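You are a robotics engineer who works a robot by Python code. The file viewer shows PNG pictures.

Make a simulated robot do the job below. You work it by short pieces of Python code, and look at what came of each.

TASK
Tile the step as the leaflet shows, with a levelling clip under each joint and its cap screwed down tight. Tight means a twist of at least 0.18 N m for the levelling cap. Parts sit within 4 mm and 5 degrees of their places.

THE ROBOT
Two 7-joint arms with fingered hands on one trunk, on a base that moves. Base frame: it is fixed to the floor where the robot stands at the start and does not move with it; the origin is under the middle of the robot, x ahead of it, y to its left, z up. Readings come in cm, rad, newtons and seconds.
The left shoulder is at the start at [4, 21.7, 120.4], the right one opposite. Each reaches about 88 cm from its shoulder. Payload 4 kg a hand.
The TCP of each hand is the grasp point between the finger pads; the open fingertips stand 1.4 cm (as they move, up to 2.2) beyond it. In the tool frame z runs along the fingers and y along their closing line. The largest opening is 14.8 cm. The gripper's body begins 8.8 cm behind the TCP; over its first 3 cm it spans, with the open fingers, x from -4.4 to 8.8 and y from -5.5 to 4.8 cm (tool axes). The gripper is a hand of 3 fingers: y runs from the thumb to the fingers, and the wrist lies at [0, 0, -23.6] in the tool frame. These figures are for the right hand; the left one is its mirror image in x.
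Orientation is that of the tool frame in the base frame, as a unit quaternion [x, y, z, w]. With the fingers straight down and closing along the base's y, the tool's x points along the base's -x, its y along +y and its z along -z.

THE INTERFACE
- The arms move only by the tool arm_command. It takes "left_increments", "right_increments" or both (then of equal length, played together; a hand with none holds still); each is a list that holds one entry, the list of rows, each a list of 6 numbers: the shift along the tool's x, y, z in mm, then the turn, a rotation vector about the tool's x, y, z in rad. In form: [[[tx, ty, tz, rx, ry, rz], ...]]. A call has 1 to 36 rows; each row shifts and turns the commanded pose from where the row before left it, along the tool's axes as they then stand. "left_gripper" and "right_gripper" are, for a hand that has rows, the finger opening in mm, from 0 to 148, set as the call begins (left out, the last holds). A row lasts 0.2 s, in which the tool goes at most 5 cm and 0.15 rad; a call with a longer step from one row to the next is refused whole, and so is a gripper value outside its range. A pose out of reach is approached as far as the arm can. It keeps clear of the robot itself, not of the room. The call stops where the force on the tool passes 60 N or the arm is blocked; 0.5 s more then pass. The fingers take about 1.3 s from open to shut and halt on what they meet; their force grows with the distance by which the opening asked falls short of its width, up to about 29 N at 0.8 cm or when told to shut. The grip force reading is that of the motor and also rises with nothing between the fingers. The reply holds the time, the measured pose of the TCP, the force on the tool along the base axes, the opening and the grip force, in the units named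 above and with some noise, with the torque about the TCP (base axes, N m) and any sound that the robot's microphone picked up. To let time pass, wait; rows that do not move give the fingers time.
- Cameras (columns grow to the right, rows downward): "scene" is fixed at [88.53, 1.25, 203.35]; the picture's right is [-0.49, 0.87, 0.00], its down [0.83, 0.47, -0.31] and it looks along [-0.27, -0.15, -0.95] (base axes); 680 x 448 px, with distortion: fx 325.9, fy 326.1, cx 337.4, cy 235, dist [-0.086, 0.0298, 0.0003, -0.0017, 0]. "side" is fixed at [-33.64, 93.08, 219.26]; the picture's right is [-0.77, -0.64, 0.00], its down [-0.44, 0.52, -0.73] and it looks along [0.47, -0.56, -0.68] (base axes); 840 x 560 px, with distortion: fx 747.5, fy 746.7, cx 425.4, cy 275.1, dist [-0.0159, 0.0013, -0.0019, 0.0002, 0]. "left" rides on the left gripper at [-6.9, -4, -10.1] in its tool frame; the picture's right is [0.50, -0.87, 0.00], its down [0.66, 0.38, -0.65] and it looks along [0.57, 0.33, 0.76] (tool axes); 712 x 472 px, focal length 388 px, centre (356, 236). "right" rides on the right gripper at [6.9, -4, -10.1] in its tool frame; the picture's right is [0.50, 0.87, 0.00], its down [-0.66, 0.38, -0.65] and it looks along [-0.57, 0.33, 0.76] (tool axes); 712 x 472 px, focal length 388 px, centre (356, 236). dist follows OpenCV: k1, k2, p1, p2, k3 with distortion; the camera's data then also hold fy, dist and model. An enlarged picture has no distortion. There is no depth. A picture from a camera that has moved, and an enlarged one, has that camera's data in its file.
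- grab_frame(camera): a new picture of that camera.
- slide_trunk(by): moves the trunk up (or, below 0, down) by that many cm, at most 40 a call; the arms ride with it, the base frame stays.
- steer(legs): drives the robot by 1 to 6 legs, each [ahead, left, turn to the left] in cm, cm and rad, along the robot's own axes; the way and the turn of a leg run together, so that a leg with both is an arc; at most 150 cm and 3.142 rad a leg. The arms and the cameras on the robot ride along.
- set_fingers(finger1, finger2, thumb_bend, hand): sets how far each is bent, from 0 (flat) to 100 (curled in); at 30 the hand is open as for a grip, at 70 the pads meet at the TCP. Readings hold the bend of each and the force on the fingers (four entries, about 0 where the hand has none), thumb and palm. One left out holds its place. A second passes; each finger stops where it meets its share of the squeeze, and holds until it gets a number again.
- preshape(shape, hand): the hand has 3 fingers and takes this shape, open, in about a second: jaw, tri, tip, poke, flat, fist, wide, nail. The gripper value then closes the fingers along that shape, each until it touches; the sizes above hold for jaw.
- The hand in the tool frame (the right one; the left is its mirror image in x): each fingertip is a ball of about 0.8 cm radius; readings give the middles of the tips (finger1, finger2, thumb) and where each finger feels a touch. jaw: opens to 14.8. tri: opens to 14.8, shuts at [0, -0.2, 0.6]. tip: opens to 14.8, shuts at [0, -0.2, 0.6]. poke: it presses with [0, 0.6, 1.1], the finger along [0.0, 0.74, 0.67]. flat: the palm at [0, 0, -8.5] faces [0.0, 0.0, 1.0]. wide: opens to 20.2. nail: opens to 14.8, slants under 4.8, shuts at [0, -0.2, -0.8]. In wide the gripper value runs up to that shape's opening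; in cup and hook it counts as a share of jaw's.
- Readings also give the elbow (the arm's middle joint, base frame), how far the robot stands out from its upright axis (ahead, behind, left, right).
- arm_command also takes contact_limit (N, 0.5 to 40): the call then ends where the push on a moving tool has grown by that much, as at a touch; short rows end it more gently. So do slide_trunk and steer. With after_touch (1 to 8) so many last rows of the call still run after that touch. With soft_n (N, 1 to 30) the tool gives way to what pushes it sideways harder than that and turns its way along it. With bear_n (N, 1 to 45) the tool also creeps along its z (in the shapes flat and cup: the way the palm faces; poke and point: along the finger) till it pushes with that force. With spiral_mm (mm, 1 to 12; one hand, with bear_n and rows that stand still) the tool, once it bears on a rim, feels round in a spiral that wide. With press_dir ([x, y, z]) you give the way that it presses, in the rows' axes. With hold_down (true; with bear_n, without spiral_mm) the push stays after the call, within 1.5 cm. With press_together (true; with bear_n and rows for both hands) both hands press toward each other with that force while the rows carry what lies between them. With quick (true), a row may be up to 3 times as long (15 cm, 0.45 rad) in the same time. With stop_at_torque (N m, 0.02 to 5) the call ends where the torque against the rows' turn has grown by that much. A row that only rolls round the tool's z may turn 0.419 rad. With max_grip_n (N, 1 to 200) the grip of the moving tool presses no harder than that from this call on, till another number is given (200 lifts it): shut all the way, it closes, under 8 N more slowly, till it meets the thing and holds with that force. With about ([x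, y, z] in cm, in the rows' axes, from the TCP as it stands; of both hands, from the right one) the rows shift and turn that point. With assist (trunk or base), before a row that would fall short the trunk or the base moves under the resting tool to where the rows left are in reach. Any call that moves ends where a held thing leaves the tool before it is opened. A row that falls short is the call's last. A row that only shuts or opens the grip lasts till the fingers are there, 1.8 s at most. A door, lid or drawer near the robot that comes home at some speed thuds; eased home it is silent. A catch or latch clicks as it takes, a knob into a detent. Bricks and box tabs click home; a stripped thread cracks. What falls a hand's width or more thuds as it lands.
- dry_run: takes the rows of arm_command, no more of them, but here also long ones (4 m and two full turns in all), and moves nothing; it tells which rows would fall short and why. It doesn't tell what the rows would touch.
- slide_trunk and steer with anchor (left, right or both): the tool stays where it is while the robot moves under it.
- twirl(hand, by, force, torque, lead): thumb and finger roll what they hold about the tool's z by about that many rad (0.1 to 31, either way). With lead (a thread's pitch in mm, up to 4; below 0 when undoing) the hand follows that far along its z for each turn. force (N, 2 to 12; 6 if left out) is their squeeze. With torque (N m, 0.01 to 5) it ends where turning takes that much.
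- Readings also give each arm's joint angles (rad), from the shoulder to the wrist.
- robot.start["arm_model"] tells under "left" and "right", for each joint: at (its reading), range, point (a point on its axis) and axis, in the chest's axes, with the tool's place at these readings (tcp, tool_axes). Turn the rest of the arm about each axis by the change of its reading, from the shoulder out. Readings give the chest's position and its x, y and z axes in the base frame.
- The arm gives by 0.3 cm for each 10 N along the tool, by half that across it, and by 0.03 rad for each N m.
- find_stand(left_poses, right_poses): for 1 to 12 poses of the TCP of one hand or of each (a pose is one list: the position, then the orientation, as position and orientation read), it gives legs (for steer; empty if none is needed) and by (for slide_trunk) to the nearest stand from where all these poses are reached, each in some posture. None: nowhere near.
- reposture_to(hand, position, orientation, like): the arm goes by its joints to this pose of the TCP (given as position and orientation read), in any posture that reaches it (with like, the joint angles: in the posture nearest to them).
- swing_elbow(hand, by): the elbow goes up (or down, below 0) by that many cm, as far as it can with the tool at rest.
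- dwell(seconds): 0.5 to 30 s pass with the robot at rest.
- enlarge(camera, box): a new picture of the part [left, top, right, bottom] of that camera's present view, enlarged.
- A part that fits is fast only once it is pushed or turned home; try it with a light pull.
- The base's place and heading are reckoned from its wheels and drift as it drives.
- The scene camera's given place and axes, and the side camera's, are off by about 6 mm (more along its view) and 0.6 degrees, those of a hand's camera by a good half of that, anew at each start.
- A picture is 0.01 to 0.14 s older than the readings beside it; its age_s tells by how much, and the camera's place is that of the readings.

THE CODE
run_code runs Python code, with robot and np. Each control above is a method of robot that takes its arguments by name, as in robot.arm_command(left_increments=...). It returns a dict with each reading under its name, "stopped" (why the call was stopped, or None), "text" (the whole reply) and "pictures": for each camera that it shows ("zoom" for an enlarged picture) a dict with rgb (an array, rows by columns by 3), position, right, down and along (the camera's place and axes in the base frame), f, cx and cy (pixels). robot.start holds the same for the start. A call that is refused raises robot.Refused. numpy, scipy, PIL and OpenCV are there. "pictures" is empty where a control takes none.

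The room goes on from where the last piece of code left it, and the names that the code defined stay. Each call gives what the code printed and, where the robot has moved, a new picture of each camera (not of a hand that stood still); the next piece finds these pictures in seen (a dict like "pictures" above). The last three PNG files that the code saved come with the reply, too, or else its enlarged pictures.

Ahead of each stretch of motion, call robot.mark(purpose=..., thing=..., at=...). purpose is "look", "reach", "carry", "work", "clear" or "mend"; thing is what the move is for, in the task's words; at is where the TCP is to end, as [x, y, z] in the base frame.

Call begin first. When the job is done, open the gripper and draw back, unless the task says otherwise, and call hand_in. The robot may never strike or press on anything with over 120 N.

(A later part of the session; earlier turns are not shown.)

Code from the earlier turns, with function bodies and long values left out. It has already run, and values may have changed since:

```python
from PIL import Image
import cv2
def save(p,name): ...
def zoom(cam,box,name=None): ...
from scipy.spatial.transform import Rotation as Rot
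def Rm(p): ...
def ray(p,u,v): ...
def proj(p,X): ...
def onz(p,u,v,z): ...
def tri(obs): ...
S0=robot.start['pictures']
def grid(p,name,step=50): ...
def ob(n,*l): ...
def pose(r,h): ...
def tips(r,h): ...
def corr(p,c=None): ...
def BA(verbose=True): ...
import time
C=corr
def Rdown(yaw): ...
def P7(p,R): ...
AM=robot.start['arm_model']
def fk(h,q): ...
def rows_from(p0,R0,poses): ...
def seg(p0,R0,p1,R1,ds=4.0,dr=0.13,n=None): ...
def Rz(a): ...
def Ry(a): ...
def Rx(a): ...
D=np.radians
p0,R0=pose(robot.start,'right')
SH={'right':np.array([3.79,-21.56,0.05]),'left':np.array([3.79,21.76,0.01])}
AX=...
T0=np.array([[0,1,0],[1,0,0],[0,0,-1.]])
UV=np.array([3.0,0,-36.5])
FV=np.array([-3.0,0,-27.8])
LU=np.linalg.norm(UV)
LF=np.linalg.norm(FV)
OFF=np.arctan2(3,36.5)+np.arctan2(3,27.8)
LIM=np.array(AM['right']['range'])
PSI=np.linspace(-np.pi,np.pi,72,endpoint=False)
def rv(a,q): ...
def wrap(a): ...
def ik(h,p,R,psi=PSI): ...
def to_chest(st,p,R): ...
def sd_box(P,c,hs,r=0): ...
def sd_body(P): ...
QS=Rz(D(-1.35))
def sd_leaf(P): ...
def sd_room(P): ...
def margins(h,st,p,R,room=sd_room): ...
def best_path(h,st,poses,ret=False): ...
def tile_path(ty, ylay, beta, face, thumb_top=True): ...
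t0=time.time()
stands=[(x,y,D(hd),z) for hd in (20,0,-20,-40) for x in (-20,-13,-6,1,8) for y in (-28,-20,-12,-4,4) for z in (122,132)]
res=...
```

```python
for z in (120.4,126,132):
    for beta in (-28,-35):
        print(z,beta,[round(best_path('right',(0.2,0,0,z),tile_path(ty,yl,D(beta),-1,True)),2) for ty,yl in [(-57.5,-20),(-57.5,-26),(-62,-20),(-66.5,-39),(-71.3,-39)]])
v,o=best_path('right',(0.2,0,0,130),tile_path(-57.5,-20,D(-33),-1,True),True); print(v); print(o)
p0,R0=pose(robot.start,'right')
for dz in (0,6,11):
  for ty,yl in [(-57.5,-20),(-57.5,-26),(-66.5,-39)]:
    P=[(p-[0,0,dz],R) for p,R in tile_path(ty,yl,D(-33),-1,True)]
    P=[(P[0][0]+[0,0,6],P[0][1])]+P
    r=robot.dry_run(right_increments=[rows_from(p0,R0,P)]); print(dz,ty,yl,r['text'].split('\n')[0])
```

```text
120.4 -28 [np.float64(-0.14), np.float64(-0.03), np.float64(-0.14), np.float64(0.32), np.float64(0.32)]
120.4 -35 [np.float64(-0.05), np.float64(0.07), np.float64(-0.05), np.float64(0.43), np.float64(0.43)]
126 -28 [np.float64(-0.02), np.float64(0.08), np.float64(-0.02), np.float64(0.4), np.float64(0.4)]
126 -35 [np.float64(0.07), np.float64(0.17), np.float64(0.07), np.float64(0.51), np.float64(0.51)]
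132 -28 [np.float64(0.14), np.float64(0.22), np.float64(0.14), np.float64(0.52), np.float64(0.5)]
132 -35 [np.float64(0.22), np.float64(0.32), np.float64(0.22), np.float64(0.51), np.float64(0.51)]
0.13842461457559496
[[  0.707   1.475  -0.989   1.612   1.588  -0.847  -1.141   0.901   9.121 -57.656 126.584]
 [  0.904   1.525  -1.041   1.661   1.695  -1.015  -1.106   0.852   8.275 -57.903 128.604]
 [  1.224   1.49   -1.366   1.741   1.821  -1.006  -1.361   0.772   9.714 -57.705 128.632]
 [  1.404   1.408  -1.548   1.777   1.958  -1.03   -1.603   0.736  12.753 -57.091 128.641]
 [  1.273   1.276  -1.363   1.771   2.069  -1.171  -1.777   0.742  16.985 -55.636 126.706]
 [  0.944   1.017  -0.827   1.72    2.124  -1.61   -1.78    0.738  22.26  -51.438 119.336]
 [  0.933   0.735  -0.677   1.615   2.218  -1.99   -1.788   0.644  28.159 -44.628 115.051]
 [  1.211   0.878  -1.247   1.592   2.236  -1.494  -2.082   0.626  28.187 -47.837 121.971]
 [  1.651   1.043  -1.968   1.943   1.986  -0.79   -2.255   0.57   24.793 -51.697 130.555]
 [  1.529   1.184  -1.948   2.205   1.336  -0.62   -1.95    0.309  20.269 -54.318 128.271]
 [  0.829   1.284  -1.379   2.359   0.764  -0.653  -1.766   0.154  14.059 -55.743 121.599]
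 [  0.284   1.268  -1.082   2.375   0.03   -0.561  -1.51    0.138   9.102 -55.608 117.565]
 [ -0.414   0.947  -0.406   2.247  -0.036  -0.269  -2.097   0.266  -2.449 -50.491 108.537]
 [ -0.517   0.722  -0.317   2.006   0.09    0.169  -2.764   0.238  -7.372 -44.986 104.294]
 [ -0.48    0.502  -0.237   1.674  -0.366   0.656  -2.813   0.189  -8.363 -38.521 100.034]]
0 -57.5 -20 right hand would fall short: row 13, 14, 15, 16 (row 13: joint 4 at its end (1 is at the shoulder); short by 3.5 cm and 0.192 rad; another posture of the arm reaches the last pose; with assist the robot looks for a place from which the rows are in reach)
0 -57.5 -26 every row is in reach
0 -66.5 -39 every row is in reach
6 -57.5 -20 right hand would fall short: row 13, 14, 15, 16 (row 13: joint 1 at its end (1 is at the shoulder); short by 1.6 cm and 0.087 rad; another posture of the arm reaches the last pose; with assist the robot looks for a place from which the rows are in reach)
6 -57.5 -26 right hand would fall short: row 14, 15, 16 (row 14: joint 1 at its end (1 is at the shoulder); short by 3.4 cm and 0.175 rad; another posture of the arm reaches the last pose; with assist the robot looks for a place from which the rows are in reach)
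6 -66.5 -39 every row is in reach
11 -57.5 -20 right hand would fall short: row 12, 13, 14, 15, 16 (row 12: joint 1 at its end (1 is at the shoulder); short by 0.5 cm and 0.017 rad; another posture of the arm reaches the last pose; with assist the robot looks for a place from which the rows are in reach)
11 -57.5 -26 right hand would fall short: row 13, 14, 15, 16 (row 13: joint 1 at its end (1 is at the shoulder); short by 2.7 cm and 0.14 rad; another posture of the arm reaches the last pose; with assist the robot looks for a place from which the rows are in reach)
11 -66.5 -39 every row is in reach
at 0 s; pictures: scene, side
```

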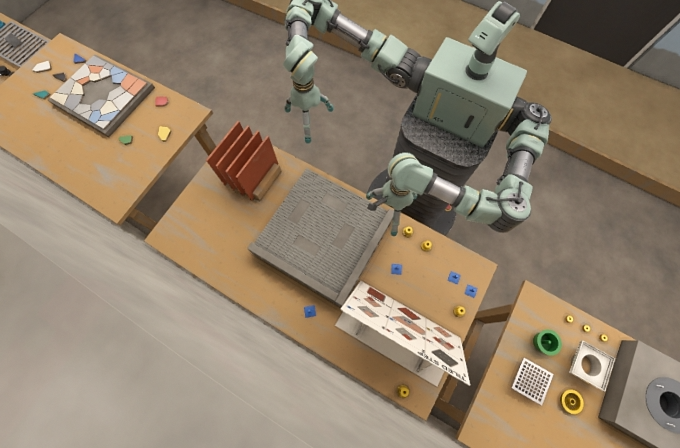

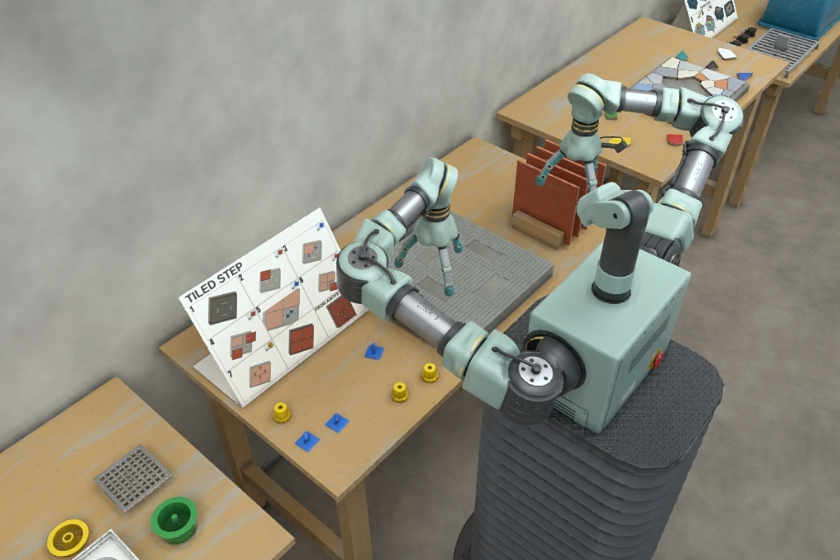

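```python
LAST=robot.start
CMD={h:pose(robot.start,h) for h in ('left','right')}
def mix(a,b,t):
    return (a[0]+(b[0]-a[0])*t, a[1]@Rot.from_rotvec(Rot.from_matrix(a[1].T@b[1]).as_rotvec()*t).as_matrix())
def cost(a,b,ds,dr): return max(np.linalg.norm(a[0]-b[0])/ds,Rot.from_matrix(a[1].T@b[1]).magnitude()/dr)
def flow(start,wps,ds=3.5,dr=0.11,blend=3.0,n=None,ease=True):
    W=[start]+[(np.array(w[0],float),w[1]) for w in wps]; dense=[W[0]]; cur=W[0]
    for i in range(1,len(W)):
        if i<len(W)-1:
            b=wps[i-1][2] if len(wps[i-1])>2 else blend
            l0=max(cost(W[i-1],W[i],1,dr/ds),1e-6); l1=max(cost(W[i],W[i+1],1,dr/ds),1e-6)
            A=mix(W[i],W[i-1],min(.5,b/l0)); B=mix(W[i],W[i+1],min(.5,b/l1))
            dense+=[mix(cur,A,t) for t in np.linspace(0,1,9)[1:]]
            dense+=[mix(mix(A,W[i],t),mix(W[i],B,t),t) for t in np.linspace(0,1,9)[1:]]; cur=B
        else: dense+=[mix(cur,W[i],t) for t in np.linspace(0,1,9)[1:]]
    s=np.r_[0,np.cumsum([cost(a,b,ds,dr)+1e-9 for a,b in zip(dense[:-1],dense[1:])])]
    N=n or max(1,int(np.ceil(s[-1]+(1.3 if ease and s[-1]>1 else 0))))
    w=np.ones(N)
    if ease and N>=3: w[0]=.55; w[-1]=.4
    if ease and N>=6: w[-2]=.75
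    out=[]
    for u in np.cumsum(w)/w.sum()*s[-1]:
        i=min(np.searchsorted(s,u-1e-9)-1,len(dense)-2); i=max(i,0); out.append(mix(dense[i],dense[i+1],min(1,(u-s[i])/(s[i+1]-s[i]))))
    out[-1]=W[-1]; return out
def dry(h,poses,start=None):
    rows=rows_from(*(start or CMD[h]),[(w[0],w[1]) for w in poses])
    return robot.dry_run(**{h+'_increments':[rows]})['text'].split('\n')[0]
def show(r,h):
    p,R=pose(r,h); e=Rot.from_matrix(R@CMD[h][1].T).as_rotvec()
    print(h,'t',r['t'],'stop:',r['stopped'],'\n pos',p,'err',p-CMD[h][0],'rot err deg',np.degrees(e),'\n F',r[h+'_wrist_force'],'M',r[h+'_moment'],'gap',r[h+'_finger_gap'],'grip',r[h+'_grip_force'],'ff',r[h+'_finger forces'],'\n tips',r[h+'_fingertips'],'q',r[h+'_joint angles'],'elbow',r[h+'_elbow'],'chest',r['chest position'])
    for k in r:
        if k not in robot.start and k!='pictures': print(' ',k,':',r[k])
def go(h,poses,grip=None,hold=0,quiet=False,**kw):
    global LAST
    poses=[(np.array(w[0],float),w[1]) for w in poses]; rows=rows_from(*CMD[h],poses)+[[0.]*6]*hold
    a={h+'_increments':[rows]}
    if grip is not None: a[h+'_gripper']=float(grip)
    r=robot.arm_command(**a,**kw); LAST=r
    if poses: CMD[h]=poses[-1]
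    if not quiet: show(r,h)
    if r['stopped'] or any(k in kw for k in('bear_n','soft_n')): CMD[h]=pose(r,h)
    return r
def mark(purpose,thing,at): robot.mark(purpose=purpose,thing=thing,at=[round(float(x),1) for x in at])
SY=D(-1.35); CORNER=np.array([75.28,-7.0,0]); BED=84.38; TH=0.78
def SP(u,v,z): return CORNER+Rz(SY)@np.array([u,v,0])+[0,0,z]     # step frame, origin in the kerbs' corner
BETA=D(-33); DEP=1.9; YOFF=0.42
def rack_grip(c,yaw=D(-1.15)):
    Rt=Rdown(np.pi/2+yaw); return np.array(c,float)+Rt@np.array([0.25,YOFF,DEP]),Rt@Ry(BETA)
def lay_pose(v,th,u_far=-23.0,lift=0):
    # tile's far lower edge rests at (u_far,v); th=0 upright, 90 flat
    Rt=Rz(SY)@Ry(-D(th))@Rdown(np.pi); piv=SP(u_far,v,BED+lift)
    return piv+Rt@np.array([0.25,YOFF-TH/2,DEP-20]),Rt@Ry(BETA)
def push_pose(cu,cv,phi=40,z=85.35,back=0,rb=0.8):
    R=Rz(SY+D(45))@Ry(-D(90-phi))@Rdown(np.pi); m=SP(cu-(10+rb)/2-back,cv-(10+rb)/2-back,z)
    return m-R@np.array([0,4.1,0.6]),R
RACK=[(48.98,-57.5,101.12),(48.87,-62.05,101.12),(48.76,-66.6,101.12),(48.65,-71.17,101.12)]
def tile_all(k,v,cu,cv,phi=40):
    g=rack_grip(RACK[k]); up=(g[0]+[0,0,5],g[1]); P=[(g[0]+[0,0,7],g[1]),g,up,lay_pose(v,0,lift=1.5)]+[lay_pose(v,t) for t in (10,20,30,40,50,60,70,80,90)]
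    e=P[-1]; P.append((e[0]-6*e[1][:,2],e[1])); P+=[push_pose(-33,v,phi,87,1.5),push_pose(-33,v,phi),push_pose(cu,cv,phi)]; return P
for v in (-16,-19,-21,-23,-26,-30): print(v,lay_pose(v,90)[0],dry('right',tile_all(0,v,-10,-10)))
print(dry('right',tile_all(2,-33.5,-10,-30.3)))
```

```text
-16 [ 33.809 -22.277  84.35 ] right hand would fall short: row 9, 10, 11, 12, 13, 14, 15, 16, 17 (row 9: joint 4 at its end (1 is at the shoulder); short by 2.3 cm and 0.122 rad; another posture of the arm reaches the last pose; with assist the robot looks for a place from which the rows are in reach)
-19 [ 33.738 -25.276  84.35 ] right hand would fall short: row 17 (row 17: joint 1, 5 at its end (1 is at the shoulder); short by 23.3 cm and 0.0 rad; another posture of the arm reaches the last pose; with assist the robot looks for a place from which the rows are in reach)
-21 [ 33.691 -27.276  84.35 ] right hand would fall short: row 15, 16, 17 (row 15: joint 1 at its end (1 is at the shoulder); short by 3.3 cm and 0.227 rad; another posture of the arm reaches the last pose; with assist the robot looks for a place from which the rows are in reach)
-23 [ 33.644 -29.275  84.35 ] right hand would fall short: row 17 (row 17: joint 1, 2 at its end (1 is at the shoulder); short by 6.1 cm and 0.0 rad; another posture of the arm reaches the last pose; with assist the robot looks for a place from which the rows are in reach)
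-26 [ 33.573 -32.274  84.35 ] every row is in reach
-30 [ 33.479 -36.273  84.35 ] every row is in reach
every row is in reach
at 0 s; pictures: scene, side
```

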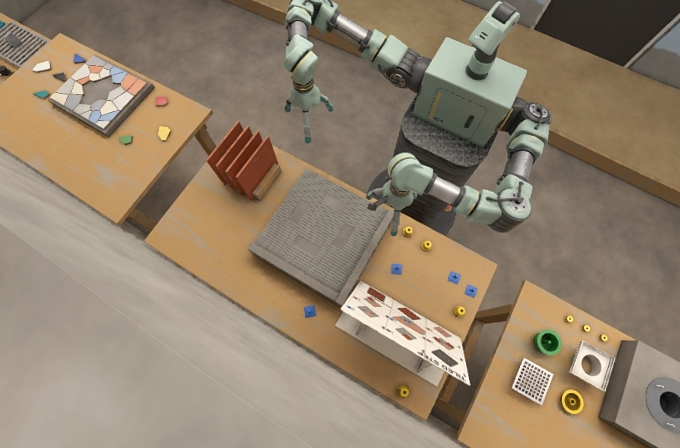

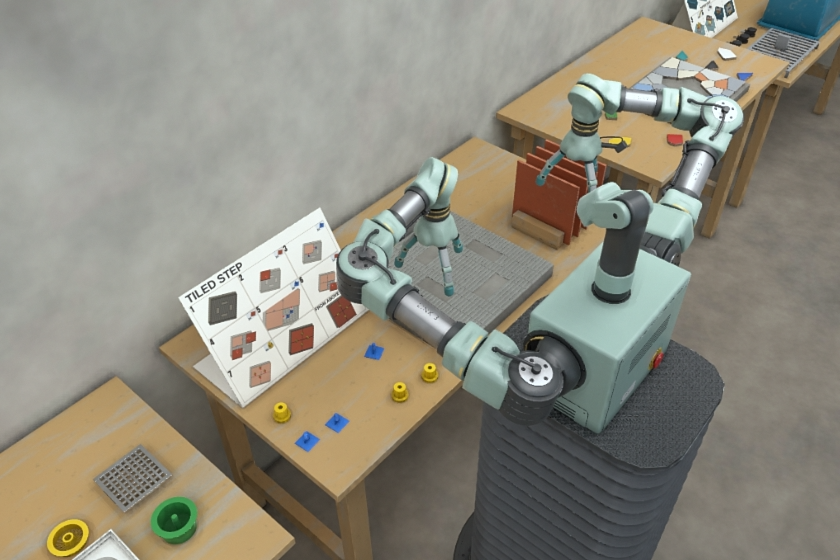

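```python
g=rack_grip(RACK[0]); pre=(g[0]+[0,0,6],g[1])
mark('reach','tile',g[0])
r=go('right',flow(CMD['right'],[pre]),grip=40)
def pic(cam,r=None):
    p=robot.grab_frame(camera=cam)['pictures'][cam]; p['cam']=cam; return p
_zoom=zoom
def zoom(cam,box,name=None):
    p=_zoom(cam,[int(round(x)) for x in box],name); p['cam']=cam; return p
def zat(cam,X,w,name=None):
    p=pic(cam); u,v=proj(C(p),X); H,Wd=p['rgb'].shape[:2]; h=w*H/Wd
    u=np.clip(u,w/2,Wd-w/2); v=np.clip(v,h/2,H-h/2); return zoom(cam,[u-w/2,v-h/2,u+w/2,v+h/2],name)
def overlay(p,lines,name,col=(0,255,0),pts=()):
    im=np.ascontiguousarray(p['rgb']).copy(); q=C(p)
    for L in lines:
        L=np.array(L,float); L=np.concatenate([np.linspace(a,b,12) for a,b in zip(L[:-1],L[1:])]); L=L[(L-q['position'])@q['along']>1]
        if len(L)>1: cv2.polylines(im,[np.round(proj(q,L)*16).astype(np.int32)],False,col,1,cv2.LINE_AA,4)
    for X in pts: cv2.circle(im,tuple(np.round(proj(q,X)*16).astype(int)),48,(255,0,255),1,cv2.LINE_AA,4)
    Image.fromarray(im).save(name)
def rack_lines(k):
    c=np.array(RACK[k]); Q=Rz(D(-1.15)); return [[c+Q@np.array([a,b*TH/2,0]) for a,b in [(-10,-1),(10,-1),(10,1),(-10,1),(-10,-1)]]]
pr=pic('right'); overlay(pr,rack_lines(0)+rack_lines(1),'a.png',pts=tips(r,'right'))
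z=zat('side',pre[0]+[-3,0,2],150); overlay(z,rack_lines(0),'b.png',pts=tips(r,'right'))
z=zat('scene',pre[0]+[-3,0,0],113); overlay(z,rack_lines(0),'c.png',pts=tips(r,'right'))
```

```text
right t 3.1 stop: None 
 pos [ 48.5  -57.12 105.27] err [-0.238 -0.045  0.05 ] rot err deg [-0.179  0.009  0.141] 
 F [0.3, 0.8, -0.3] M [-0.02, 0.0, 0.01] gap 4.04 grip 0.1 ff [0.0, 0.0, 0.1, 0.0, 0.0, 0.0] 
 tips [[2.46, 1.47, 0.63], [-2.41, 1.37, 0.56], [0.04, -2.82, 0.61]] q [-0.297, 1.635, 0.379, 1.707, -1.967, 1.267, 1.421] elbow [7.98, -58.15, 122.98] chest [0.28, -0.12, 120.42]
  right joints allow a turn about the tool's z of : [1.571, -4.363]
at 3 s; pictures: scene, right, side, a.png, b.png, c.png
```

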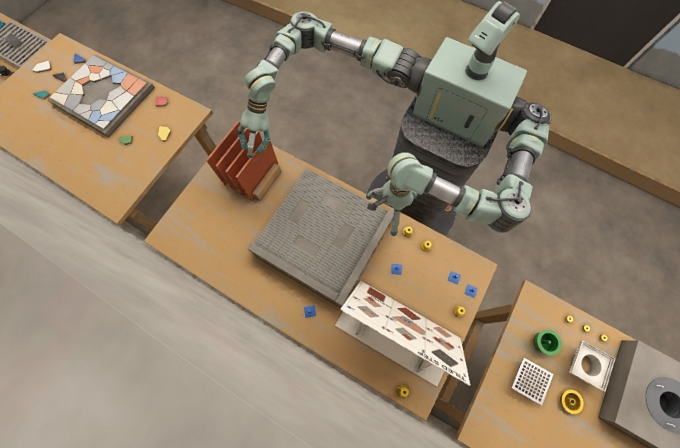

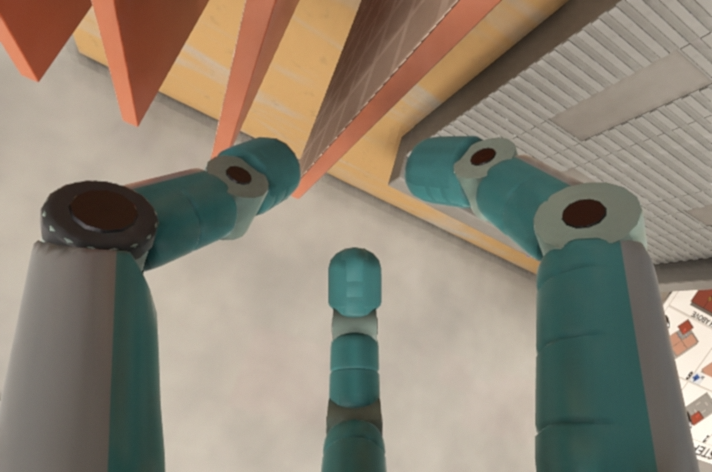

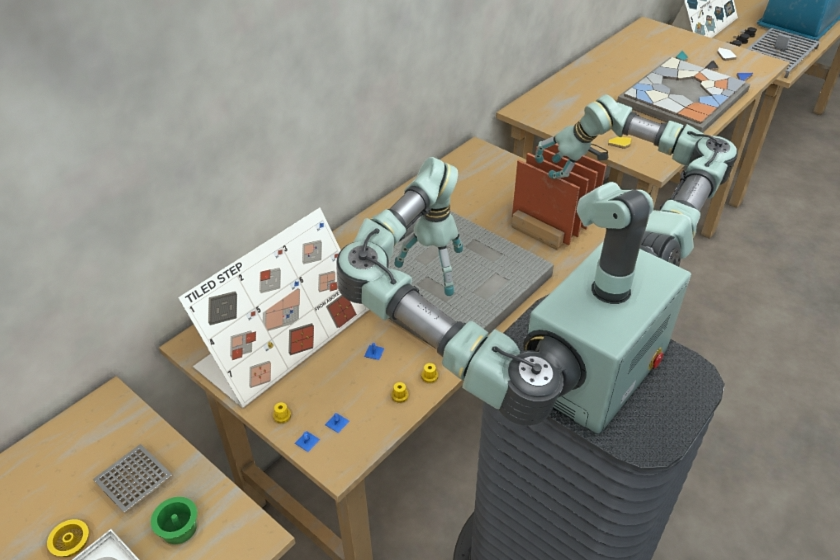

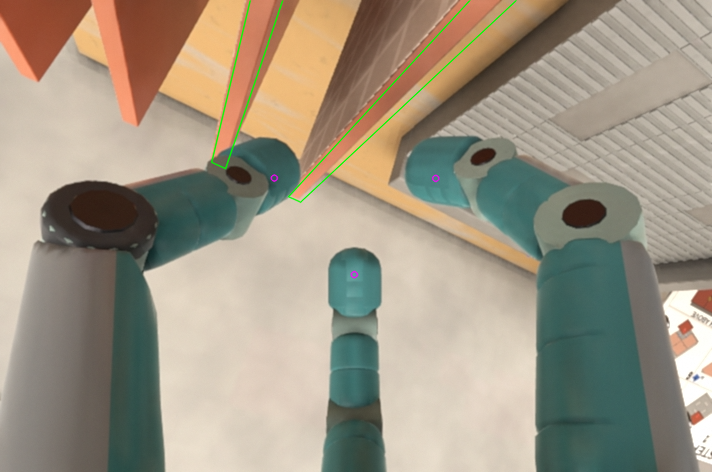

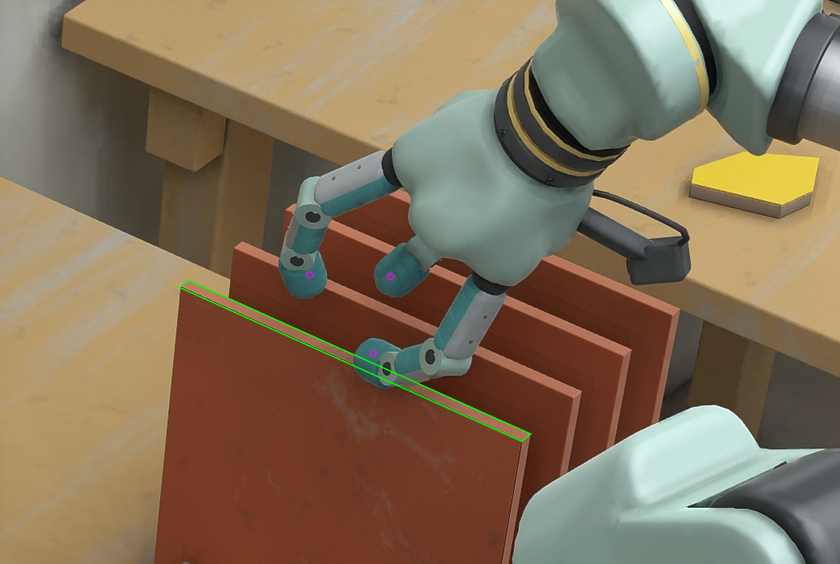

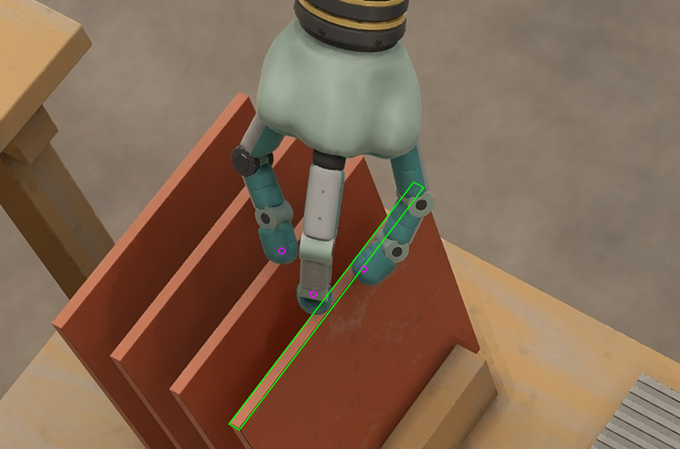

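```python
z1=zoom('right',[250,0,520,200],'a.png')
z2=zat('side',pre[0]+[-2,0,2],100,'b.png'); z3=zat('scene',pre[0]+[-2,0,3],70,'c.png')
```

```text
at 3 s; pictures: a.png, b.png, c.png
```

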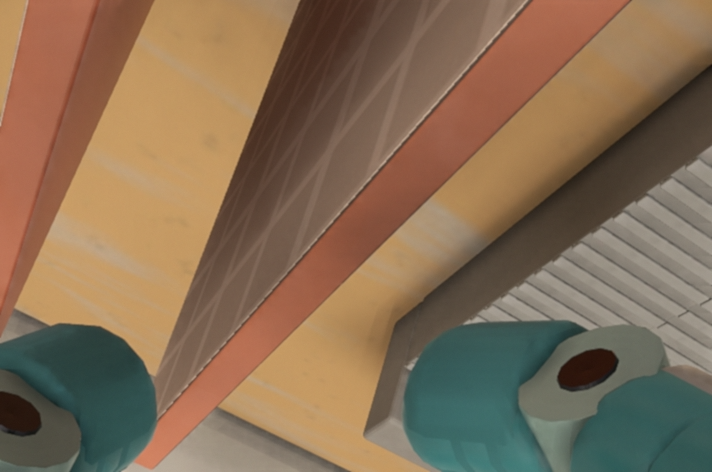

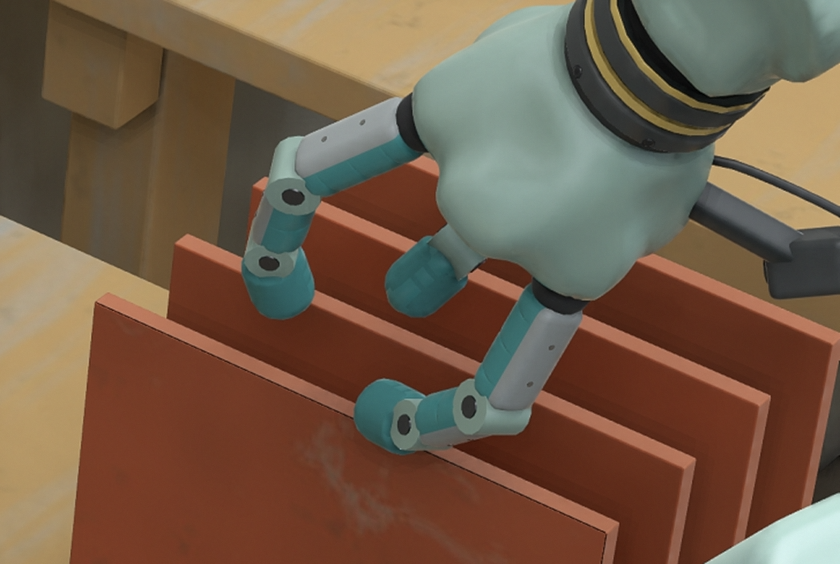

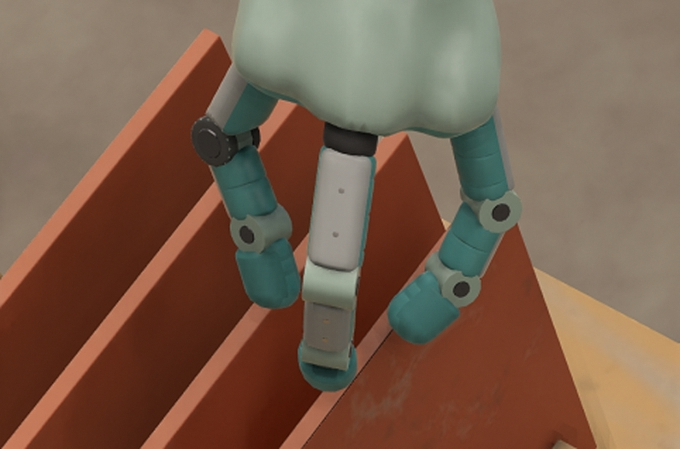

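```python
p,R=pose(LAST,'right')
def tl_(X): 
    x=R.T@(X-p); return x,'r',round(float(np.hypot(x[0],x[1])),2)
print('f1 distal',tl_(tri([(C(z2),404,425),(C(z3),461,289)])[0]),tri([(C(z2),404,425),(C(z3),461,289)])[1])
print('f1 middle',tl_(tri([(C(z2),470,406),(C(z3),500,212)])[0]),tri([(C(z2),470,406),(C(z3),500,212)])[1])
def onplane(pic_,u,v,n,d):
    o,dd=ray(C(pic_),u,v); o=R.T@(o-p); dd=R.T@dd; return o+dd*(d-n@o)/(n@dd)
for d in (1.0,1.15):
    print('thumb hand cam',onplane(pr,238,175,np.array([1.,0,0]),d),onplane(pr,104,209,np.array([1.,0,0]),d))
    print('thumb scene',onplane(z3,246,234,np.array([-1.,0,0]),d),onplane(z3,207,141,np.array([-1.,0,0]),d))
for z in (126,133):
  for tt in (True,False):
    for beta in (0,10):
        bb=D(beta if tt else -beta)
        print(z,tt,beta,[round(float(best_path('right',(0.2,0,0,z),tile_path(ty,-39.3,bb,1,tt))),2) for ty in (-57.5,-62,-66.5,-71.3)])
for tt in (True,False):
    v,o=best_path('right',(0.2,0,0,133),tile_path(-62,-39.3,0,1,tt),True); print(v); print(o)
```

```text
f1 distal (array([ 3.515,  2.962, -0.883]), 'r', 4.6) [0.02, 0.02]
f1 middle (array([ 4.455,  3.552, -4.09 ]), 'r', 5.7) [0.0, 0.0]
thumb hand cam [ 1.    -3.8   -1.357] [ 1.    -5.652 -3.955]
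thumb scene [-1.    -3.46  -1.665] [-1.    -5.451 -4.461]
thumb hand cam [ 1.15  -3.801 -1.565] [ 1.15  -5.605 -4.097]
thumb scene [-1.15  -3.351 -1.769] [-1.15  -5.339 -4.56 ]
126 True 0 [-0.06, -0.06, -0.06, -9.0]
126 True 10 [-0.23, -0.23, -0.23, -0.23]
126 False 0 [0.04, 0.04, 0.04, -9.0]
126 False 10 [-0.03, -0.03, -0.03, -0.03]
133 True 0 [-0.05, -0.05, -0.05, -9.0]
133 True 10 [-0.01, -0.01, -0.01, -9.0]
133 False 0 [0.2, 0.2, 0.02, -9.0]
133 False 10 [0.14, 0.14, 0.14, -9.0]
-0.04920729711787919
[[  1.545   1.061  -2.015   0.84   -1.671   1.446  -2.243   0.49   24.133 -52.093 131.243]
 [  1.707   1.098  -2.043   0.909  -1.773   1.593  -2.262   0.522  23.006 -52.836 134.271]
 [  1.685   1.123  -1.942   1.105  -1.886   1.618  -1.768   0.624  22.304 -53.259 134.047]
 [  1.712   1.11   -1.964   1.252  -1.899   1.597  -1.287   0.602  22.683 -53.018 134.539]
 [  1.724   1.077  -1.971   1.365  -1.911   1.583  -0.822   0.595  23.661 -52.396 134.897]
 [  1.725   1.029  -1.967   1.452  -1.922   1.573  -0.369   0.599  25.101 -51.412 135.155]
 [  1.719   0.968  -1.956   1.515  -1.931   1.566   0.074   0.609  26.89  -50.049 135.335]
 [  1.566   0.975  -1.784   1.493  -2.039   1.618   0.052   0.782  26.907 -50.117 132.303]
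 [  1.064   1.175  -1.162   1.881  -2.413   1.666   0.194   0.449  19.086 -54.179 126.025]
 [  0.465   1.281  -0.661   2.158  -2.626   1.476   0.387   0.237  11.57  -56.017 123.225]
 [ -0.275   1.121  -0.021   2.311  -2.912   1.32    0.399  -0.049   2.55  -54.397 116.898]
 [ -0.427   0.428   0.418   2.31   -2.907   1.265  -0.327  -0.045  -7.075 -37.807 102.149]
 [ -0.648   0.454   0.297   2.153  -2.782   0.518  -0.064   0.081 -13.275 -38.365 105.468]
 [ -0.674   0.477   0.129   1.874  -2.392  -0.144  -0.169   0.47  -13.806 -38.65  105.985]
 [ -0.52    0.599  -0.237   1.483  -2.132  -0.862   0.029   0.632  -8.666 -41.556 105.1  ]]
0.2019316985960371
[[  1.545   1.061  -2.015   0.84    2.301  -1.446  -1.412   0.49   24.133 -52.093 131.243]
 [  1.707   1.098  -2.043   0.909   2.314  -1.593  -1.316   0.522  23.006 -52.836 134.271]
 [  1.685   1.123  -1.942   1.105   2.221  -1.618  -0.802   0.624  22.304 -53.259 134.047]
 [  1.712   1.11   -1.964   1.252   2.191  -1.597  -0.338   0.602  22.683 -53.018 134.539]
 [  1.724   1.077  -1.971   1.365   2.167  -1.583   0.115   0.595  23.661 -52.396 134.897]
 [  1.725   1.029  -1.967   1.452   2.148  -1.573   0.56    0.599  25.101 -51.412 135.155]
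 [  1.719   0.968  -1.956   1.515   2.134  -1.566   0.997   0.609  26.89  -50.049 135.335]
 [  1.734   0.939  -2.062   1.493   2.118  -1.448   0.941   0.503  27.598 -49.451 135.498]
 [  1.385   1.199  -1.586   1.881   1.724  -1.474   1.172   0.632  19.749 -54.483 130.05 ]
 [  0.643   1.329  -0.889   2.158   1.344  -1.39    1.261   0.355  12.095 -56.442 125.381]
 [ -0.08    1.39   -0.424   2.311   0.777  -1.101   1.411   0.202   6.091 -57.241 125.068]
 [ -0.605   0.957   0.095   2.31    0.455  -0.92    1.062   0.204  -5.379 -51.564 114.256]
 [ -0.668   0.518   0.25    2.153   0.47   -0.478   0.372   0.36  -13.137 -40.285 106.644]
 [ -0.674   0.477   0.129   1.874   0.677   0.144  -0.242   0.478 -13.806 -38.65  105.985]
 [ -0.52    0.599  -0.237   1.483   0.558   0.862  -0.423   0.632  -8.666 -41.556 105.1  ]]
at 3 s; pictures: none, as the robot has not moved
```

```python
DEP=1.5
def rack_grip(c,beta=0,yaw=D(-1.15)):
    Rt=Rdown(-np.pi/2+yaw); return np.array(c,float)+Rt@np.array([0,YOFF,DEP]),Rt@Ry(D(beta))
def lay_pose(v,th,u_far=-23.0,lift=0,beta=0,dyaw=0):
    Rt=Rz(SY+D(dyaw))@Ry(-D(th))@Rdown(np.pi); piv=SP(u_far,v,BED+lift)
    return piv+Rt@np.array([0,YOFF-TH/2,DEP-20]),Rt@Ry(D(beta))
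def pm(st,pose_,h='right',br=(0,1)):
    m=margins(h,st,*pose_)
    if m is None: return -9
    q,jm,cb,cr,E=m; sc=np.minimum(jm,np.minimum(cb,cr+1)[None]/12); ok=(q[...,4]<0); return float(np.where(ok,sc,-9).max())
for z in (120.4,132):
  for v in (-20,-33):
    print('z',z,'v',v)
    for th in (0,15,30,45,55,65,75,90): print(th,np.array([pm((0.2,0,0,z),lay_pose(v,th,u)) for u in (-23,-19,-15,-11,-7,-3)]))
```

```text
z 120.4 v -20
0 [ 0.827  0.811  0.793  0.578  0.033 -9.   ]
15 [0.395 0.553 0.719 0.741 0.761 0.779]
30 [0.009 0.153 0.302 0.457 0.562 0.619]
45 [-9.    -9.    -0.019 -0.017 -0.009  0.062]
55 [-9. -9. -9. -9. -9. -9.]
65 [-0.207 -9.    -9.    -9.    -9.    -9.   ]
75 [-0.013  0.036  0.103  0.185  0.281  0.389]
90 [ 0.355  0.365  0.426  0.252  0.078 -0.211]
z 120.4 v -33
0 [ 0.769  0.8    0.711  0.355 -9.    -9.   ]
15 [0.531 0.685 0.753 0.796 0.827 0.638]
30 [0.174 0.304 0.442 0.59  0.635 0.686]
45 [-0.049  0.058  0.176  0.253  0.238  0.276]
55 [-0.082  0.004  0.103  0.214  0.259  0.243]
65 [-0.007  0.055  0.133  0.225  0.33   0.446]
75 [0.155 0.198 0.258 0.333 0.423 0.482]
90 [ 0.504  0.536  0.532  0.252  0.078 -0.211]
z 132 v -20
0 [ 0.765  0.78   0.794  0.581  0.044 -9.   ]
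15 [0.41  0.568 0.635 0.671 0.739 0.79 ]
30 [-0.042  0.047  0.167  0.273  0.39   0.474]
45 [-9.    -9.    -9.    -9.    -9.    -0.006]
55 [-9. -9. -9. -9. -9. -9.]
65 [0.175 0.23  0.299 0.384 0.482 0.593]
75 [0.358 0.379 0.463 0.565 0.543 0.482]
90 [ 0.355  0.365  0.426  0.252  0.078 -0.211]
z 132 v -33
0 [ 0.765  0.786  0.714  0.36  -9.    -9.   ]
15 [0.545 0.673 0.73  0.789 0.805 0.618]
30 [0.246 0.273 0.368 0.465 0.543 0.652]
45 [0.094 0.059 0.094 0.231 0.251 0.249]
55 [0.183 0.253 0.337 0.436 0.294 0.144]
65 [0.324 0.374 0.44  0.52  0.615 0.724]
75 [0.539 0.576 0.629 0.697 0.543 0.482]
90 [ 0.983  0.84   0.532  0.252  0.078 -0.211]
at 3 s; pictures: none, as the robot has not moved
```

```python
def tile_all(k,v,cu,cv,us=(-23,)*10,beta=0,phi=40,dz=0,dyaw=0):
    g=rack_grip(RACK[k],beta); pre=(g[0]+[0,0,6],g[1]); up=(g[0]+[0,0,5],g[1])
    P=[(pre[0]+[0,0,2],Rdown(D(180))),pre,g,up,lay_pose(v,0,us[0],lift=1.5,beta=beta,dyaw=dyaw)]+[lay_pose(v,t,u,beta=beta,dyaw=dyaw) for t,u in zip((10,20,30,40,50,60,70,80,90),us[1:])]
    e=P[-1]; P.append((e[0]-5*e[1][:,2],e[1])); P+=[push_pose(-33,v,phi,87,1.5),push_pose(-33,v,phi),push_pose(cu,cv,phi)]
    return [(p-[0,0,dz],R) for p,R in P]
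U0=(-23,)*10; U1=(-23,-22,-20,-18,-15,-13,-13,-15,-21,-23); U2=(-23,-21,-18,-14,-10,-8,-8,-12,-20,-23)
for dz in (0,6,12):
    for nm,us in (('U0',U0),('U1',U1),('U2',U2)):
        for v in (-27,-33):
            print(dz,nm,v,dry('right',tile_all(0,v,-10,-10,us,dz=dz))[:150])
```

```text
0 U0 -27 right hand would fall short: row 9, 10, 11, 12, 13, 14, 15, 16 (row 9: joint 4 at its end (1 is at the shoulder); short by 2.3 cm and 0.122 rad; anoth
0 U0 -33 right hand would fall short: row 10, 11, 12, 13, 14, 15, 16 (row 10: joint 4 at its end (1 is at the shoulder); short by 3.3 cm and 0.175 rad; another
0 U1 -27 right hand would fall short: row 10, 11, 12, 13, 14, 15, 16, 18 (row 10: joint 1, 5 at its end (1 is at the shoulder); short by 1.7 cm and 0.122 rad; 
0 U1 -33 right hand would fall short: row 10, 11, 12, 13, 14, 15, 16 (row 10: joint 5 at its end (1 is at the shoulder); short by 0.9 cm and 0.07 rad; another 
0 U2 -27 right hand would fall short: row 10, 11, 12, 13, 14, 15, 16, 18 (row 10: joint 1, 5 at its end (1 is at the shoulder); short by 1.2 cm and 0.087 rad; 
0 U2 -33 right hand would fall short: row 10, 11, 12, 13, 14, 15, 16 (row 10: joint 1, 5 at its end (1 is at the shoulder); short by 0.5 cm and 0.035 rad; anot
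6 U0 -27 right hand would fall short: row 9, 10, 11, 12, 13, 14, 15, 16 (row 9: joint 4, 5 at its end (1 is at the shoulder); short by 1.9 cm and 0.105 rad; an
6 U0 -33 right hand would fall short: row 10, 11, 12, 13, 14, 16, 17, 18 (row 10: joint 5 at its end (1 is at the shoulder); short by 3.2 cm and 0.175 rad; ano
6 U1 -27 right hand would fall short: row 9, 10, 11, 12, 13, 14, 15, 16 (row 9: joint 1, 5 at its end (1 is at the shoulder); short by 0.5 cm and 0.035 rad; an
6 U1 -33 right hand would fall short: row 10, 11, 12, 13, 14, 15, 16 (row 10: joint 1, 5 at its end (1 is at the shoulder); short by 2.1 cm and 0.157 rad; anot
6 U2 -27 right hand would fall short: row 10, 11, 12, 13, 14, 15, 16, 17, 18 (row 10: joint 1, 5 at its end (1 is at the shoulder); short by 2.3 cm and 0.175 r
6 U2 -33 right hand would fall short: row 10, 11, 12, 13, 14, 15, 16 (row 10: joint 1, 5 at its end (1 is at the shoulder); short by 1.7 cm and 0.122 rad; anot
12 U0 -27 right hand would fall short: row 9, 10, 11, 12, 13, 14, 15, 16, 17, 18 (row 9: joint 1, 5 at its end (1 is at the shoulder); short by 3.4 cm and 0.175
12 U0 -33 right hand would fall short: row 9, 10, 11, 12, 13, 14, 15, 16 (row 9: joint 1, 5 at its end (1 is at the shoulder); short by 2.2 cm and 0.122 rad; an
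12 U1 -27 right hand would fall short: row 9, 10, 11, 12, 13, 14, 15, 16, 17, 18 (row 9: joint 1, 5 at its end (1 is at the shoulder); short by 1.5 cm and 0.14 
12 U1 -33 right hand would fall short: row 9, 10, 11, 12, 13, 14, 15, 16, 17, 18 (row 9: joint 1, 5 at its end (1 is at the shoulder); short by 0.9 cm and 0.087
12 U2 -27 right hand would fall short: row 9, 10, 11, 12, 13, 14, 15, 16, 17, 18 (row 9: joint 1, 5 at its end (1 is at the shoulder); short by 1.3 cm and 0.105
12 U2 -33 right hand would fall short: row 9, 10, 11, 12, 13, 14, 15, 16, 17, 18 (row 9: joint 1, 5 at its end (1 is at the shoulder); short by 0.8 cm and 0.052
at 3 s; pictures: scene, side
```

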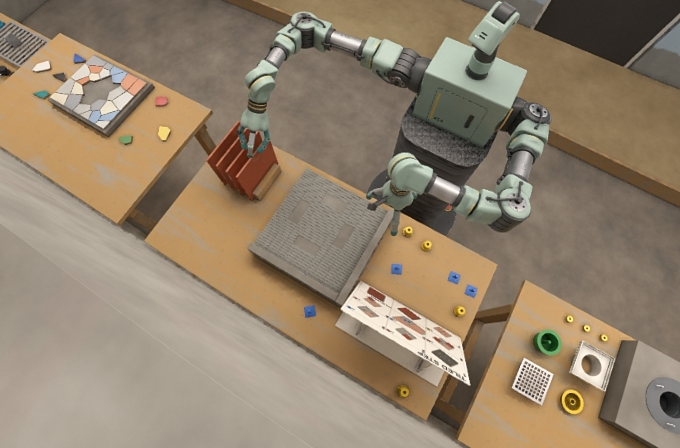

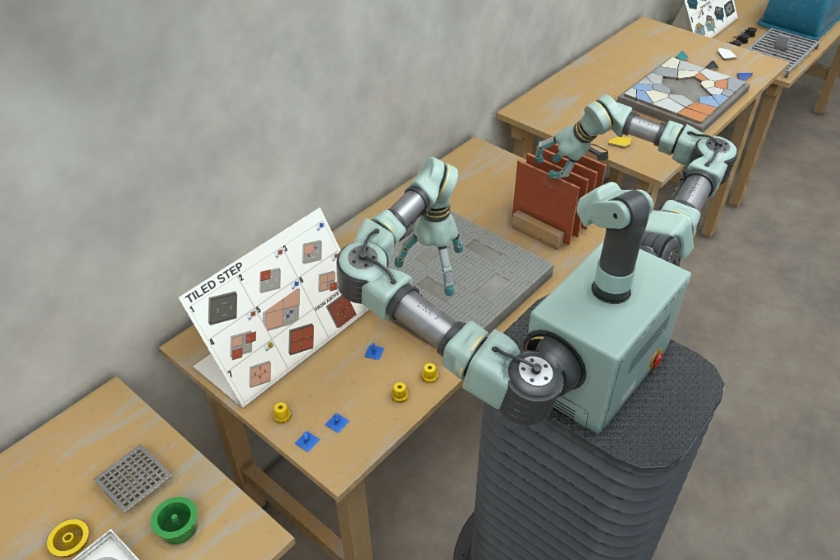

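```python
def rel(st,P):  # poses as they would lie before the robot, were it at stand st
    Q=Rz(-st[2]); return [(Q@(p-[st[0],st[1],st[3]-120.4]),Q@R) for p,R in P]
def cyc(k,v,cu,cv,beta,us=U0):
    P=tile_all(k,v,cu,cv,us,beta); return P
t0=time.time(); good=[]
for hd in (0,20,45,70):
  for sx in (-6,-12,-18):
    for sy in (-25,-35,-45,-55):
      for z in (120.4,130):
        for beta in (0,20):
            bx,by=np.array([sx,sy,0])[:2]-(Rz(D(hd))@np.array([3.8,-21.6,0]))[:2]; st=(bx,by,D(hd),z)
            g=rack_grip(RACK[3 if sy<-30 else 2],beta); W=g[0]-23.57*g[1][:,2]
            if np.linalg.norm(W-[sx,sy,z])>63: continue
            t=dry('right',rel(st,cyc(1,-27,-10,-10,beta)))
            ok='every' in t
            print(hd,sx,sy,z,beta,np.round([bx,by]), 'OK' if ok else t[28:100])
print(time.time()-t0)
```

```text
0 -6 -25 120.4 20 [-10.  -3.]  row 1, 2, 5, 6, 10, 11, 12, 13, 14, 15, 16, 17, 18 (row 1: joint 1 at i
0 -6 -35 120.4 20 [-10. -13.]  row 5, 6, 7, 8, 9, 10, 11, 12, 13, 14, 15, 16, 17, 18 (row 5: joint 1, 
0 -6 -35 130 20 [-10. -13.]  row 5, 6, 7, 8, 9, 10, 11, 12, 13, 14, 15, 16, 17, 18 (row 5: joint 1, 
0 -6 -45 120.4 0 [-10. -23.]  row 5, 6, 7, 8, 9, 10, 11, 12, 13, 14, 15, 16, 17, 18 (row 5: joint 1, 
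0 -6 -45 120.4 20 [-10. -23.]  row 5, 6, 7, 8, 9, 10, 11, 12, 13, 14, 15, 16, 17, 18 (row 5: joint 1, 
0 -6 -45 130 0 [-10. -23.]  row 3, 5, 6, 7, 8, 9, 10, 11, 12, 13, 14, 15, 16, 17, 18 (row 3: joint 
0 -6 -45 130 20 [-10. -23.]  row 5, 6, 7, 8, 9, 10, 11, 12, 13, 14, 15, 16, 17, 18 (row 5: joint 1, 
0 -6 -55 120.4 0 [-10. -33.]  row 5, 6, 7, 8, 9, 10, 11, 12, 13, 14, 15, 16, 17, 18 (row 5: joint 1, 
0 -6 -55 120.4 20 [-10. -33.]  row 5, 6, 7, 8, 9, 10, 11, 12, 13, 14, 15, 16, 17, 18 (row 5: joint 1, 
0 -6 -55 130 0 [-10. -33.]  row 1, 2, 3, 4, 5, 6, 7, 8, 9, 10, 11, 12, 13, 14, 15, 16, 17, 18 (row 
0 -6 -55 130 20 [-10. -33.]  row 1, 5, 6, 7, 8, 9, 10, 11, 12, 13, 14, 15, 16, 17, 18 (row 1: joint 
0 -12 -45 120.4 20 [-16. -23.]  row 1, 2, 5, 6, 7, 8, 9, 10, 11, 12, 13, 14, 15, 16, 17, 18 (row 1: joi
0 -12 -45 130 20 [-16. -23.]  row 1, 2, 3, 5, 6, 7, 8, 9, 10, 11, 12, 13, 14, 15, 16, 17, 18 (row 1: 
0 -12 -55 120.4 0 [-16. -33.]  row 1, 2, 3, 4, 5, 6, 7, 8, 9, 10, 11, 12, 13, 14, 15, 16, 17, 18 (row 
0 -12 -55 120.4 20 [-16. -33.]  row 1, 2, 5, 6, 7, 8, 9, 10, 11, 12, 13, 14, 15, 16, 17, 18 (row 1: joi
0 -12 -55 130 20 [-16. -33.]  row 1, 2, 3, 4, 5, 6, 7, 8, 9, 10, 11, 12, 13, 14, 15, 16, 17, 18 (row 
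0 -18 -55 120.4 20 [-22. -33.]  row 1, 2, 3, 4, 5, 6, 7, 8, 9, 10, 11, 12, 13, 14, 15, 16, 17, 18 (row 
0 -18 -55 130 20 [-22. -33.]  row 1, 2, 3, 4, 5, 6, 7, 8, 9, 10, 11, 12, 13, 14, 15, 16, 17, 18 (row 
20 -6 -25 120.4 20 [-17.  -6.]  row 1, 2, 10, 11, 12, 13, 14, 15, 16, 17, 18 (row 1: joint 1 at its end
20 -6 -35 120.4 20 [-17. -16.]  row 5, 10, 11, 12, 13, 14, 15, 16, 17, 18 (row 5: joint 1, 2 at its end
20 -6 -35 130 20 [-17. -16.]  row 5, 6, 9, 10, 11, 12, 13, 14, 15, 16, 17, 18 (row 5: joint 1, 2 at i
20 -6 -45 120.4 0 [-17. -26.]  row 5, 10, 11, 12, 13, 14, 15, 16, 17, 18 (row 5: joint 1, 2 at its end
20 -6 -45 120.4 20 [-17. -26.]  row 5, 6, 7, 8, 9, 10, 11, 12, 13, 14, 15, 16, 17, 18 (row 5: joint 1, 
20 -6 -45 130 0 [-17. -26.]  row 5, 6, 9, 10, 11, 12, 13, 14, 15, 16, 17, 18 (row 5: joint 1, 2 at i
20 -6 -45 130 20 [-17. -26.]  row 5, 6, 7, 8, 9, 10, 11, 12, 13, 14, 15, 16, 17, 18 (row 5: joint 1, 
20 -6 -55 120.4 0 [-17. -36.]  row 5, 6, 7, 8, 9, 10, 11, 12, 13, 14, 15, 16, 17, 18 (row 5: joint 1, 
20 -6 -55 120.4 20 [-17. -36.]  row 5, 6, 7, 8, 9, 10, 11, 12, 13, 14, 15, 16, 17, 18 (row 5: joint 1, 
20 -6 -55 130 0 [-17. -36.]  row 5, 6, 7, 8, 9, 10, 11, 12, 13, 14, 15, 16, 17, 18 (row 5: joint 1, 
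20 -6 -55 130 20 [-17. -36.]  row 5, 6, 7, 8, 9, 10, 11, 12, 13, 14, 15, 16, 17, 18 (row 5: joint 1, 
20 -12 -45 120.4 20 [-23. -26.]  row 5, 6, 7, 8, 9, 10, 11, 12, 13, 14, 15, 16, 17, 18 (row 5: joint 1, 
20 -12 -45 130 20 [-23. -26.]  row 1, 5, 6, 7, 8, 9, 10, 11, 12, 13, 14, 15, 16, 17, 18 (row 1: joint 
20 -12 -55 120.4 0 [-23. -36.]  row 5, 6, 7, 8, 9, 10, 11, 12, 13, 14, 15, 16, 17, 18 (row 5: joint 1, 
20 -12 -55 120.4 20 [-23. -36.]  row 5, 6, 7, 8, 9, 10, 11, 12, 13, 14, 15, 16, 17, 18 (row 5: joint 1, 
20 -12 -55 130 20 [-23. -36.]  row 5, 6, 7, 8, 9, 10, 11, 12, 13, 14, 15, 16, 17, 18 (row 5: joint 1, 
20 -18 -55 120.4 20 [-29. -36.]  row 1, 2, 5, 6, 7, 8, 9, 10, 11, 12, 13, 14, 15, 16, 17, 18 (row 1: joi
20 -18 -55 130 20 [-29. -36.]  row 1, 2, 3, 5, 6, 7, 8, 9, 10, 11, 12, 13, 14, 15, 16, 17, 18 (row 1: 
45 -6 -25 120.4 20 [-24. -12.]  row 1, 2, 10, 11, 12, 13, 14, 15, 16, 17, 18 (row 1: the arm is stretch
45 -6 -35 120.4 20 [-24. -22.]  row 11, 12, 13, 14, 15, 16, 17, 18 (row 11: joint 2, 5 at its end (1 is
45 -6 -35 130 20 [-24. -22.]  row 10, 11, 12, 13, 14, 15, 16, 17, 18 (row 10: joint 1, 2, 5 at its en
45 -6 -45 120.4 0 [-24. -32.]  row 10, 11, 12, 13, 14, 15, 16, 17, 18 (row 10: joint 5 at its end (1 i
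45 -6 -45 120.4 20 [-24. -32.]  row 11, 12, 13, 14, 15, 16, 17, 18 (row 11: joint 1, 2, 5 at its end (1
45 -6 -45 130 0 [-24. -32.]  row 9, 10, 11, 12, 13, 14, 15, 16, 17, 18 (row 9: joint 5 at its end (1
45 -6 -45 130 20 [-24. -32.]  row 5, 10, 11, 12, 13, 14, 15, 16, 17, 18 (row 5: joint 1, 2 at its end
45 -6 -55 120.4 0 [-24. -42.]  row 11, 12, 13, 14, 15, 16, 17, 18 (row 11: joint 2, 5 at its end (1 is
45 -6 -55 120.4 20 [-24. -42.]  row 5, 6, 10, 11, 12, 13, 14, 15, 16, 17, 18 (row 5: joint 1, 2 at its 
45 -6 -55 130 0 [-24. -42.]  row 5, 10, 11, 12, 13, 14, 15, 16, 17, 18 (row 5: joint 1, 2 at its end
45 -6 -55 130 20 [-24. -42.]  row 12, 13, 14, 15, 16, 17, 18 (row 12: joint 3, 5 at its end (1 is at 
45 -12 -45 120.4 20 [-30. -32.]  row 5, 11, 12, 13, 14, 15, 16, 17, 18 (row 5: the arm is stretched; sho
45 -12 -45 130 20 [-30. -32.]  row 5, 10, 11, 12, 13, 14, 15, 16, 17, 18 (row 5: the arm is stretched;
45 -12 -55 120.4 0 [-30. -42.]  row 5, 6, 11, 12, 13, 14, 15, 16, 17, 18 (row 5: joint 1, 2 at its end 
45 -12 -55 120.4 20 [-30. -42.]  row 5, 6, 7, 10, 11, 12, 13, 14, 15, 16, 17, 18 (row 5: joint 1, 2 at i
45 -12 -55 130 20 [-30. -42.]  row 5, 6, 7, 8, 9, 10, 11, 12, 13, 14, 15, 16, 17, 18 (row 5: joint 1, 
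45 -18 -55 120.4 20 [-36. -42.]  row 1, 2, 5, 6, 7, 8, 10, 11, 12, 13, 14, 15, 16, 17, 18 (row 1: joint 
45 -18 -55 130 20 [-36. -42.]  row 1, 2, 5, 6, 7, 8, 9, 10, 11, 12, 13, 14, 15, 16, 17, 18 (row 1: joi
70 -6 -25 120.4 20 [-28. -21.]  row 1, 2, 10, 11, 12, 13, 14, 15, 16, 17, 18 (row 1: the arm is stretch
70 -6 -35 120.4 20 [-28. -31.]  row 11, 12, 13, 14, 15, 16, 17, 18 (row 11: joint 2, 5, 7 at its end (1
70 -6 -35 130 20 [-28. -31.]  row 11, 12, 13, 14, 15, 16, 17, 18 (row 11: joint 1, 5 at its end (1 is
70 -6 -45 120.4 0 [-28. -41.]  row 10, 11, 12, 13, 14, 15, 16, 17, 18 (row 10: joint 5 at its end (1 i
70 -6 -45 120.4 20 [-28. -41.]  row 12, 13, 14, 15, 16, 17, 18 (row 12: joint 1 at its end (1 is at the
70 -6 -45 130 0 [-28. -41.]  row 9, 10, 11, 12, 13, 14, 15, 16, 17, 18 (row 9: joint 5 at its end (1
70 -6 -45 130 20 [-28. -41.]  row 11, 12, 13, 14, 15, 16, 17, 18 (row 11: joint 1 at its end (1 is at
70 -6 -55 120.4 0 [-28. -51.]  row 11, 12, 13, 14, 15, 16, 17, 18 (row 11: joint 2, 5 at its end (1 is
70 -6 -55 120.4 20 [-28. -51.]  row 5, 12, 13, 14, 15, 16, 17, 18 (row 5: joint 1 at its end (1 is at t
70 -6 -55 130 0 [-28. -51.]  row 11, 12, 13, 14, 15, 16, 17, 18 (row 11: joint 1, 5 at its end (1 is
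70 -6 -55 130 20 [-28. -51.]  row 5, 6, 10, 11, 12, 13, 14, 15, 16, 17, 18 (row 5: joint 1 at its end
70 -12 -45 120.4 20 [-34. -41.]  row 5, 12, 13, 14, 15, 16, 17, 18 (row 5: joint 1 at its end (1 is at t
70 -12 -45 130 20 [-34. -41.]  row 5, 10, 11, 12, 13, 14, 15, 16, 17, 18 (row 5: joint 5 at its end (1
70 -12 -55 120.4 0 [-34. -51.]  row 5, 12, 13, 14, 15, 16, 17, 18 (row 5: joint 1 at its end (1 is at t
70 -12 -55 120.4 20 [-34. -51.]  row 5, 6, 12, 13, 14, 15, 16, 17, 18 (row 5: joint 1 at its end (1 is a
70 -12 -55 130 20 [-34. -51.]  row 5, 6, 7, 10, 11, 12, 13, 14, 15, 16, 17, 18 (row 5: joint 1 at its 
70 -18 -55 120.4 20 [-40. -51.]  row 1, 2, 5, 6, 7, 12, 13, 14, 15, 16, 17, 18 (row 1: the arm is stretc
70 -18 -55 130 20 [-40. -51.]  row 1, 2, 5, 6, 7, 8, 9, 10, 11, 12, 13, 14, 15, 16, 17, 18 (row 1: joi
74.8973388671875
at 3 s; pictures: scene, side
```

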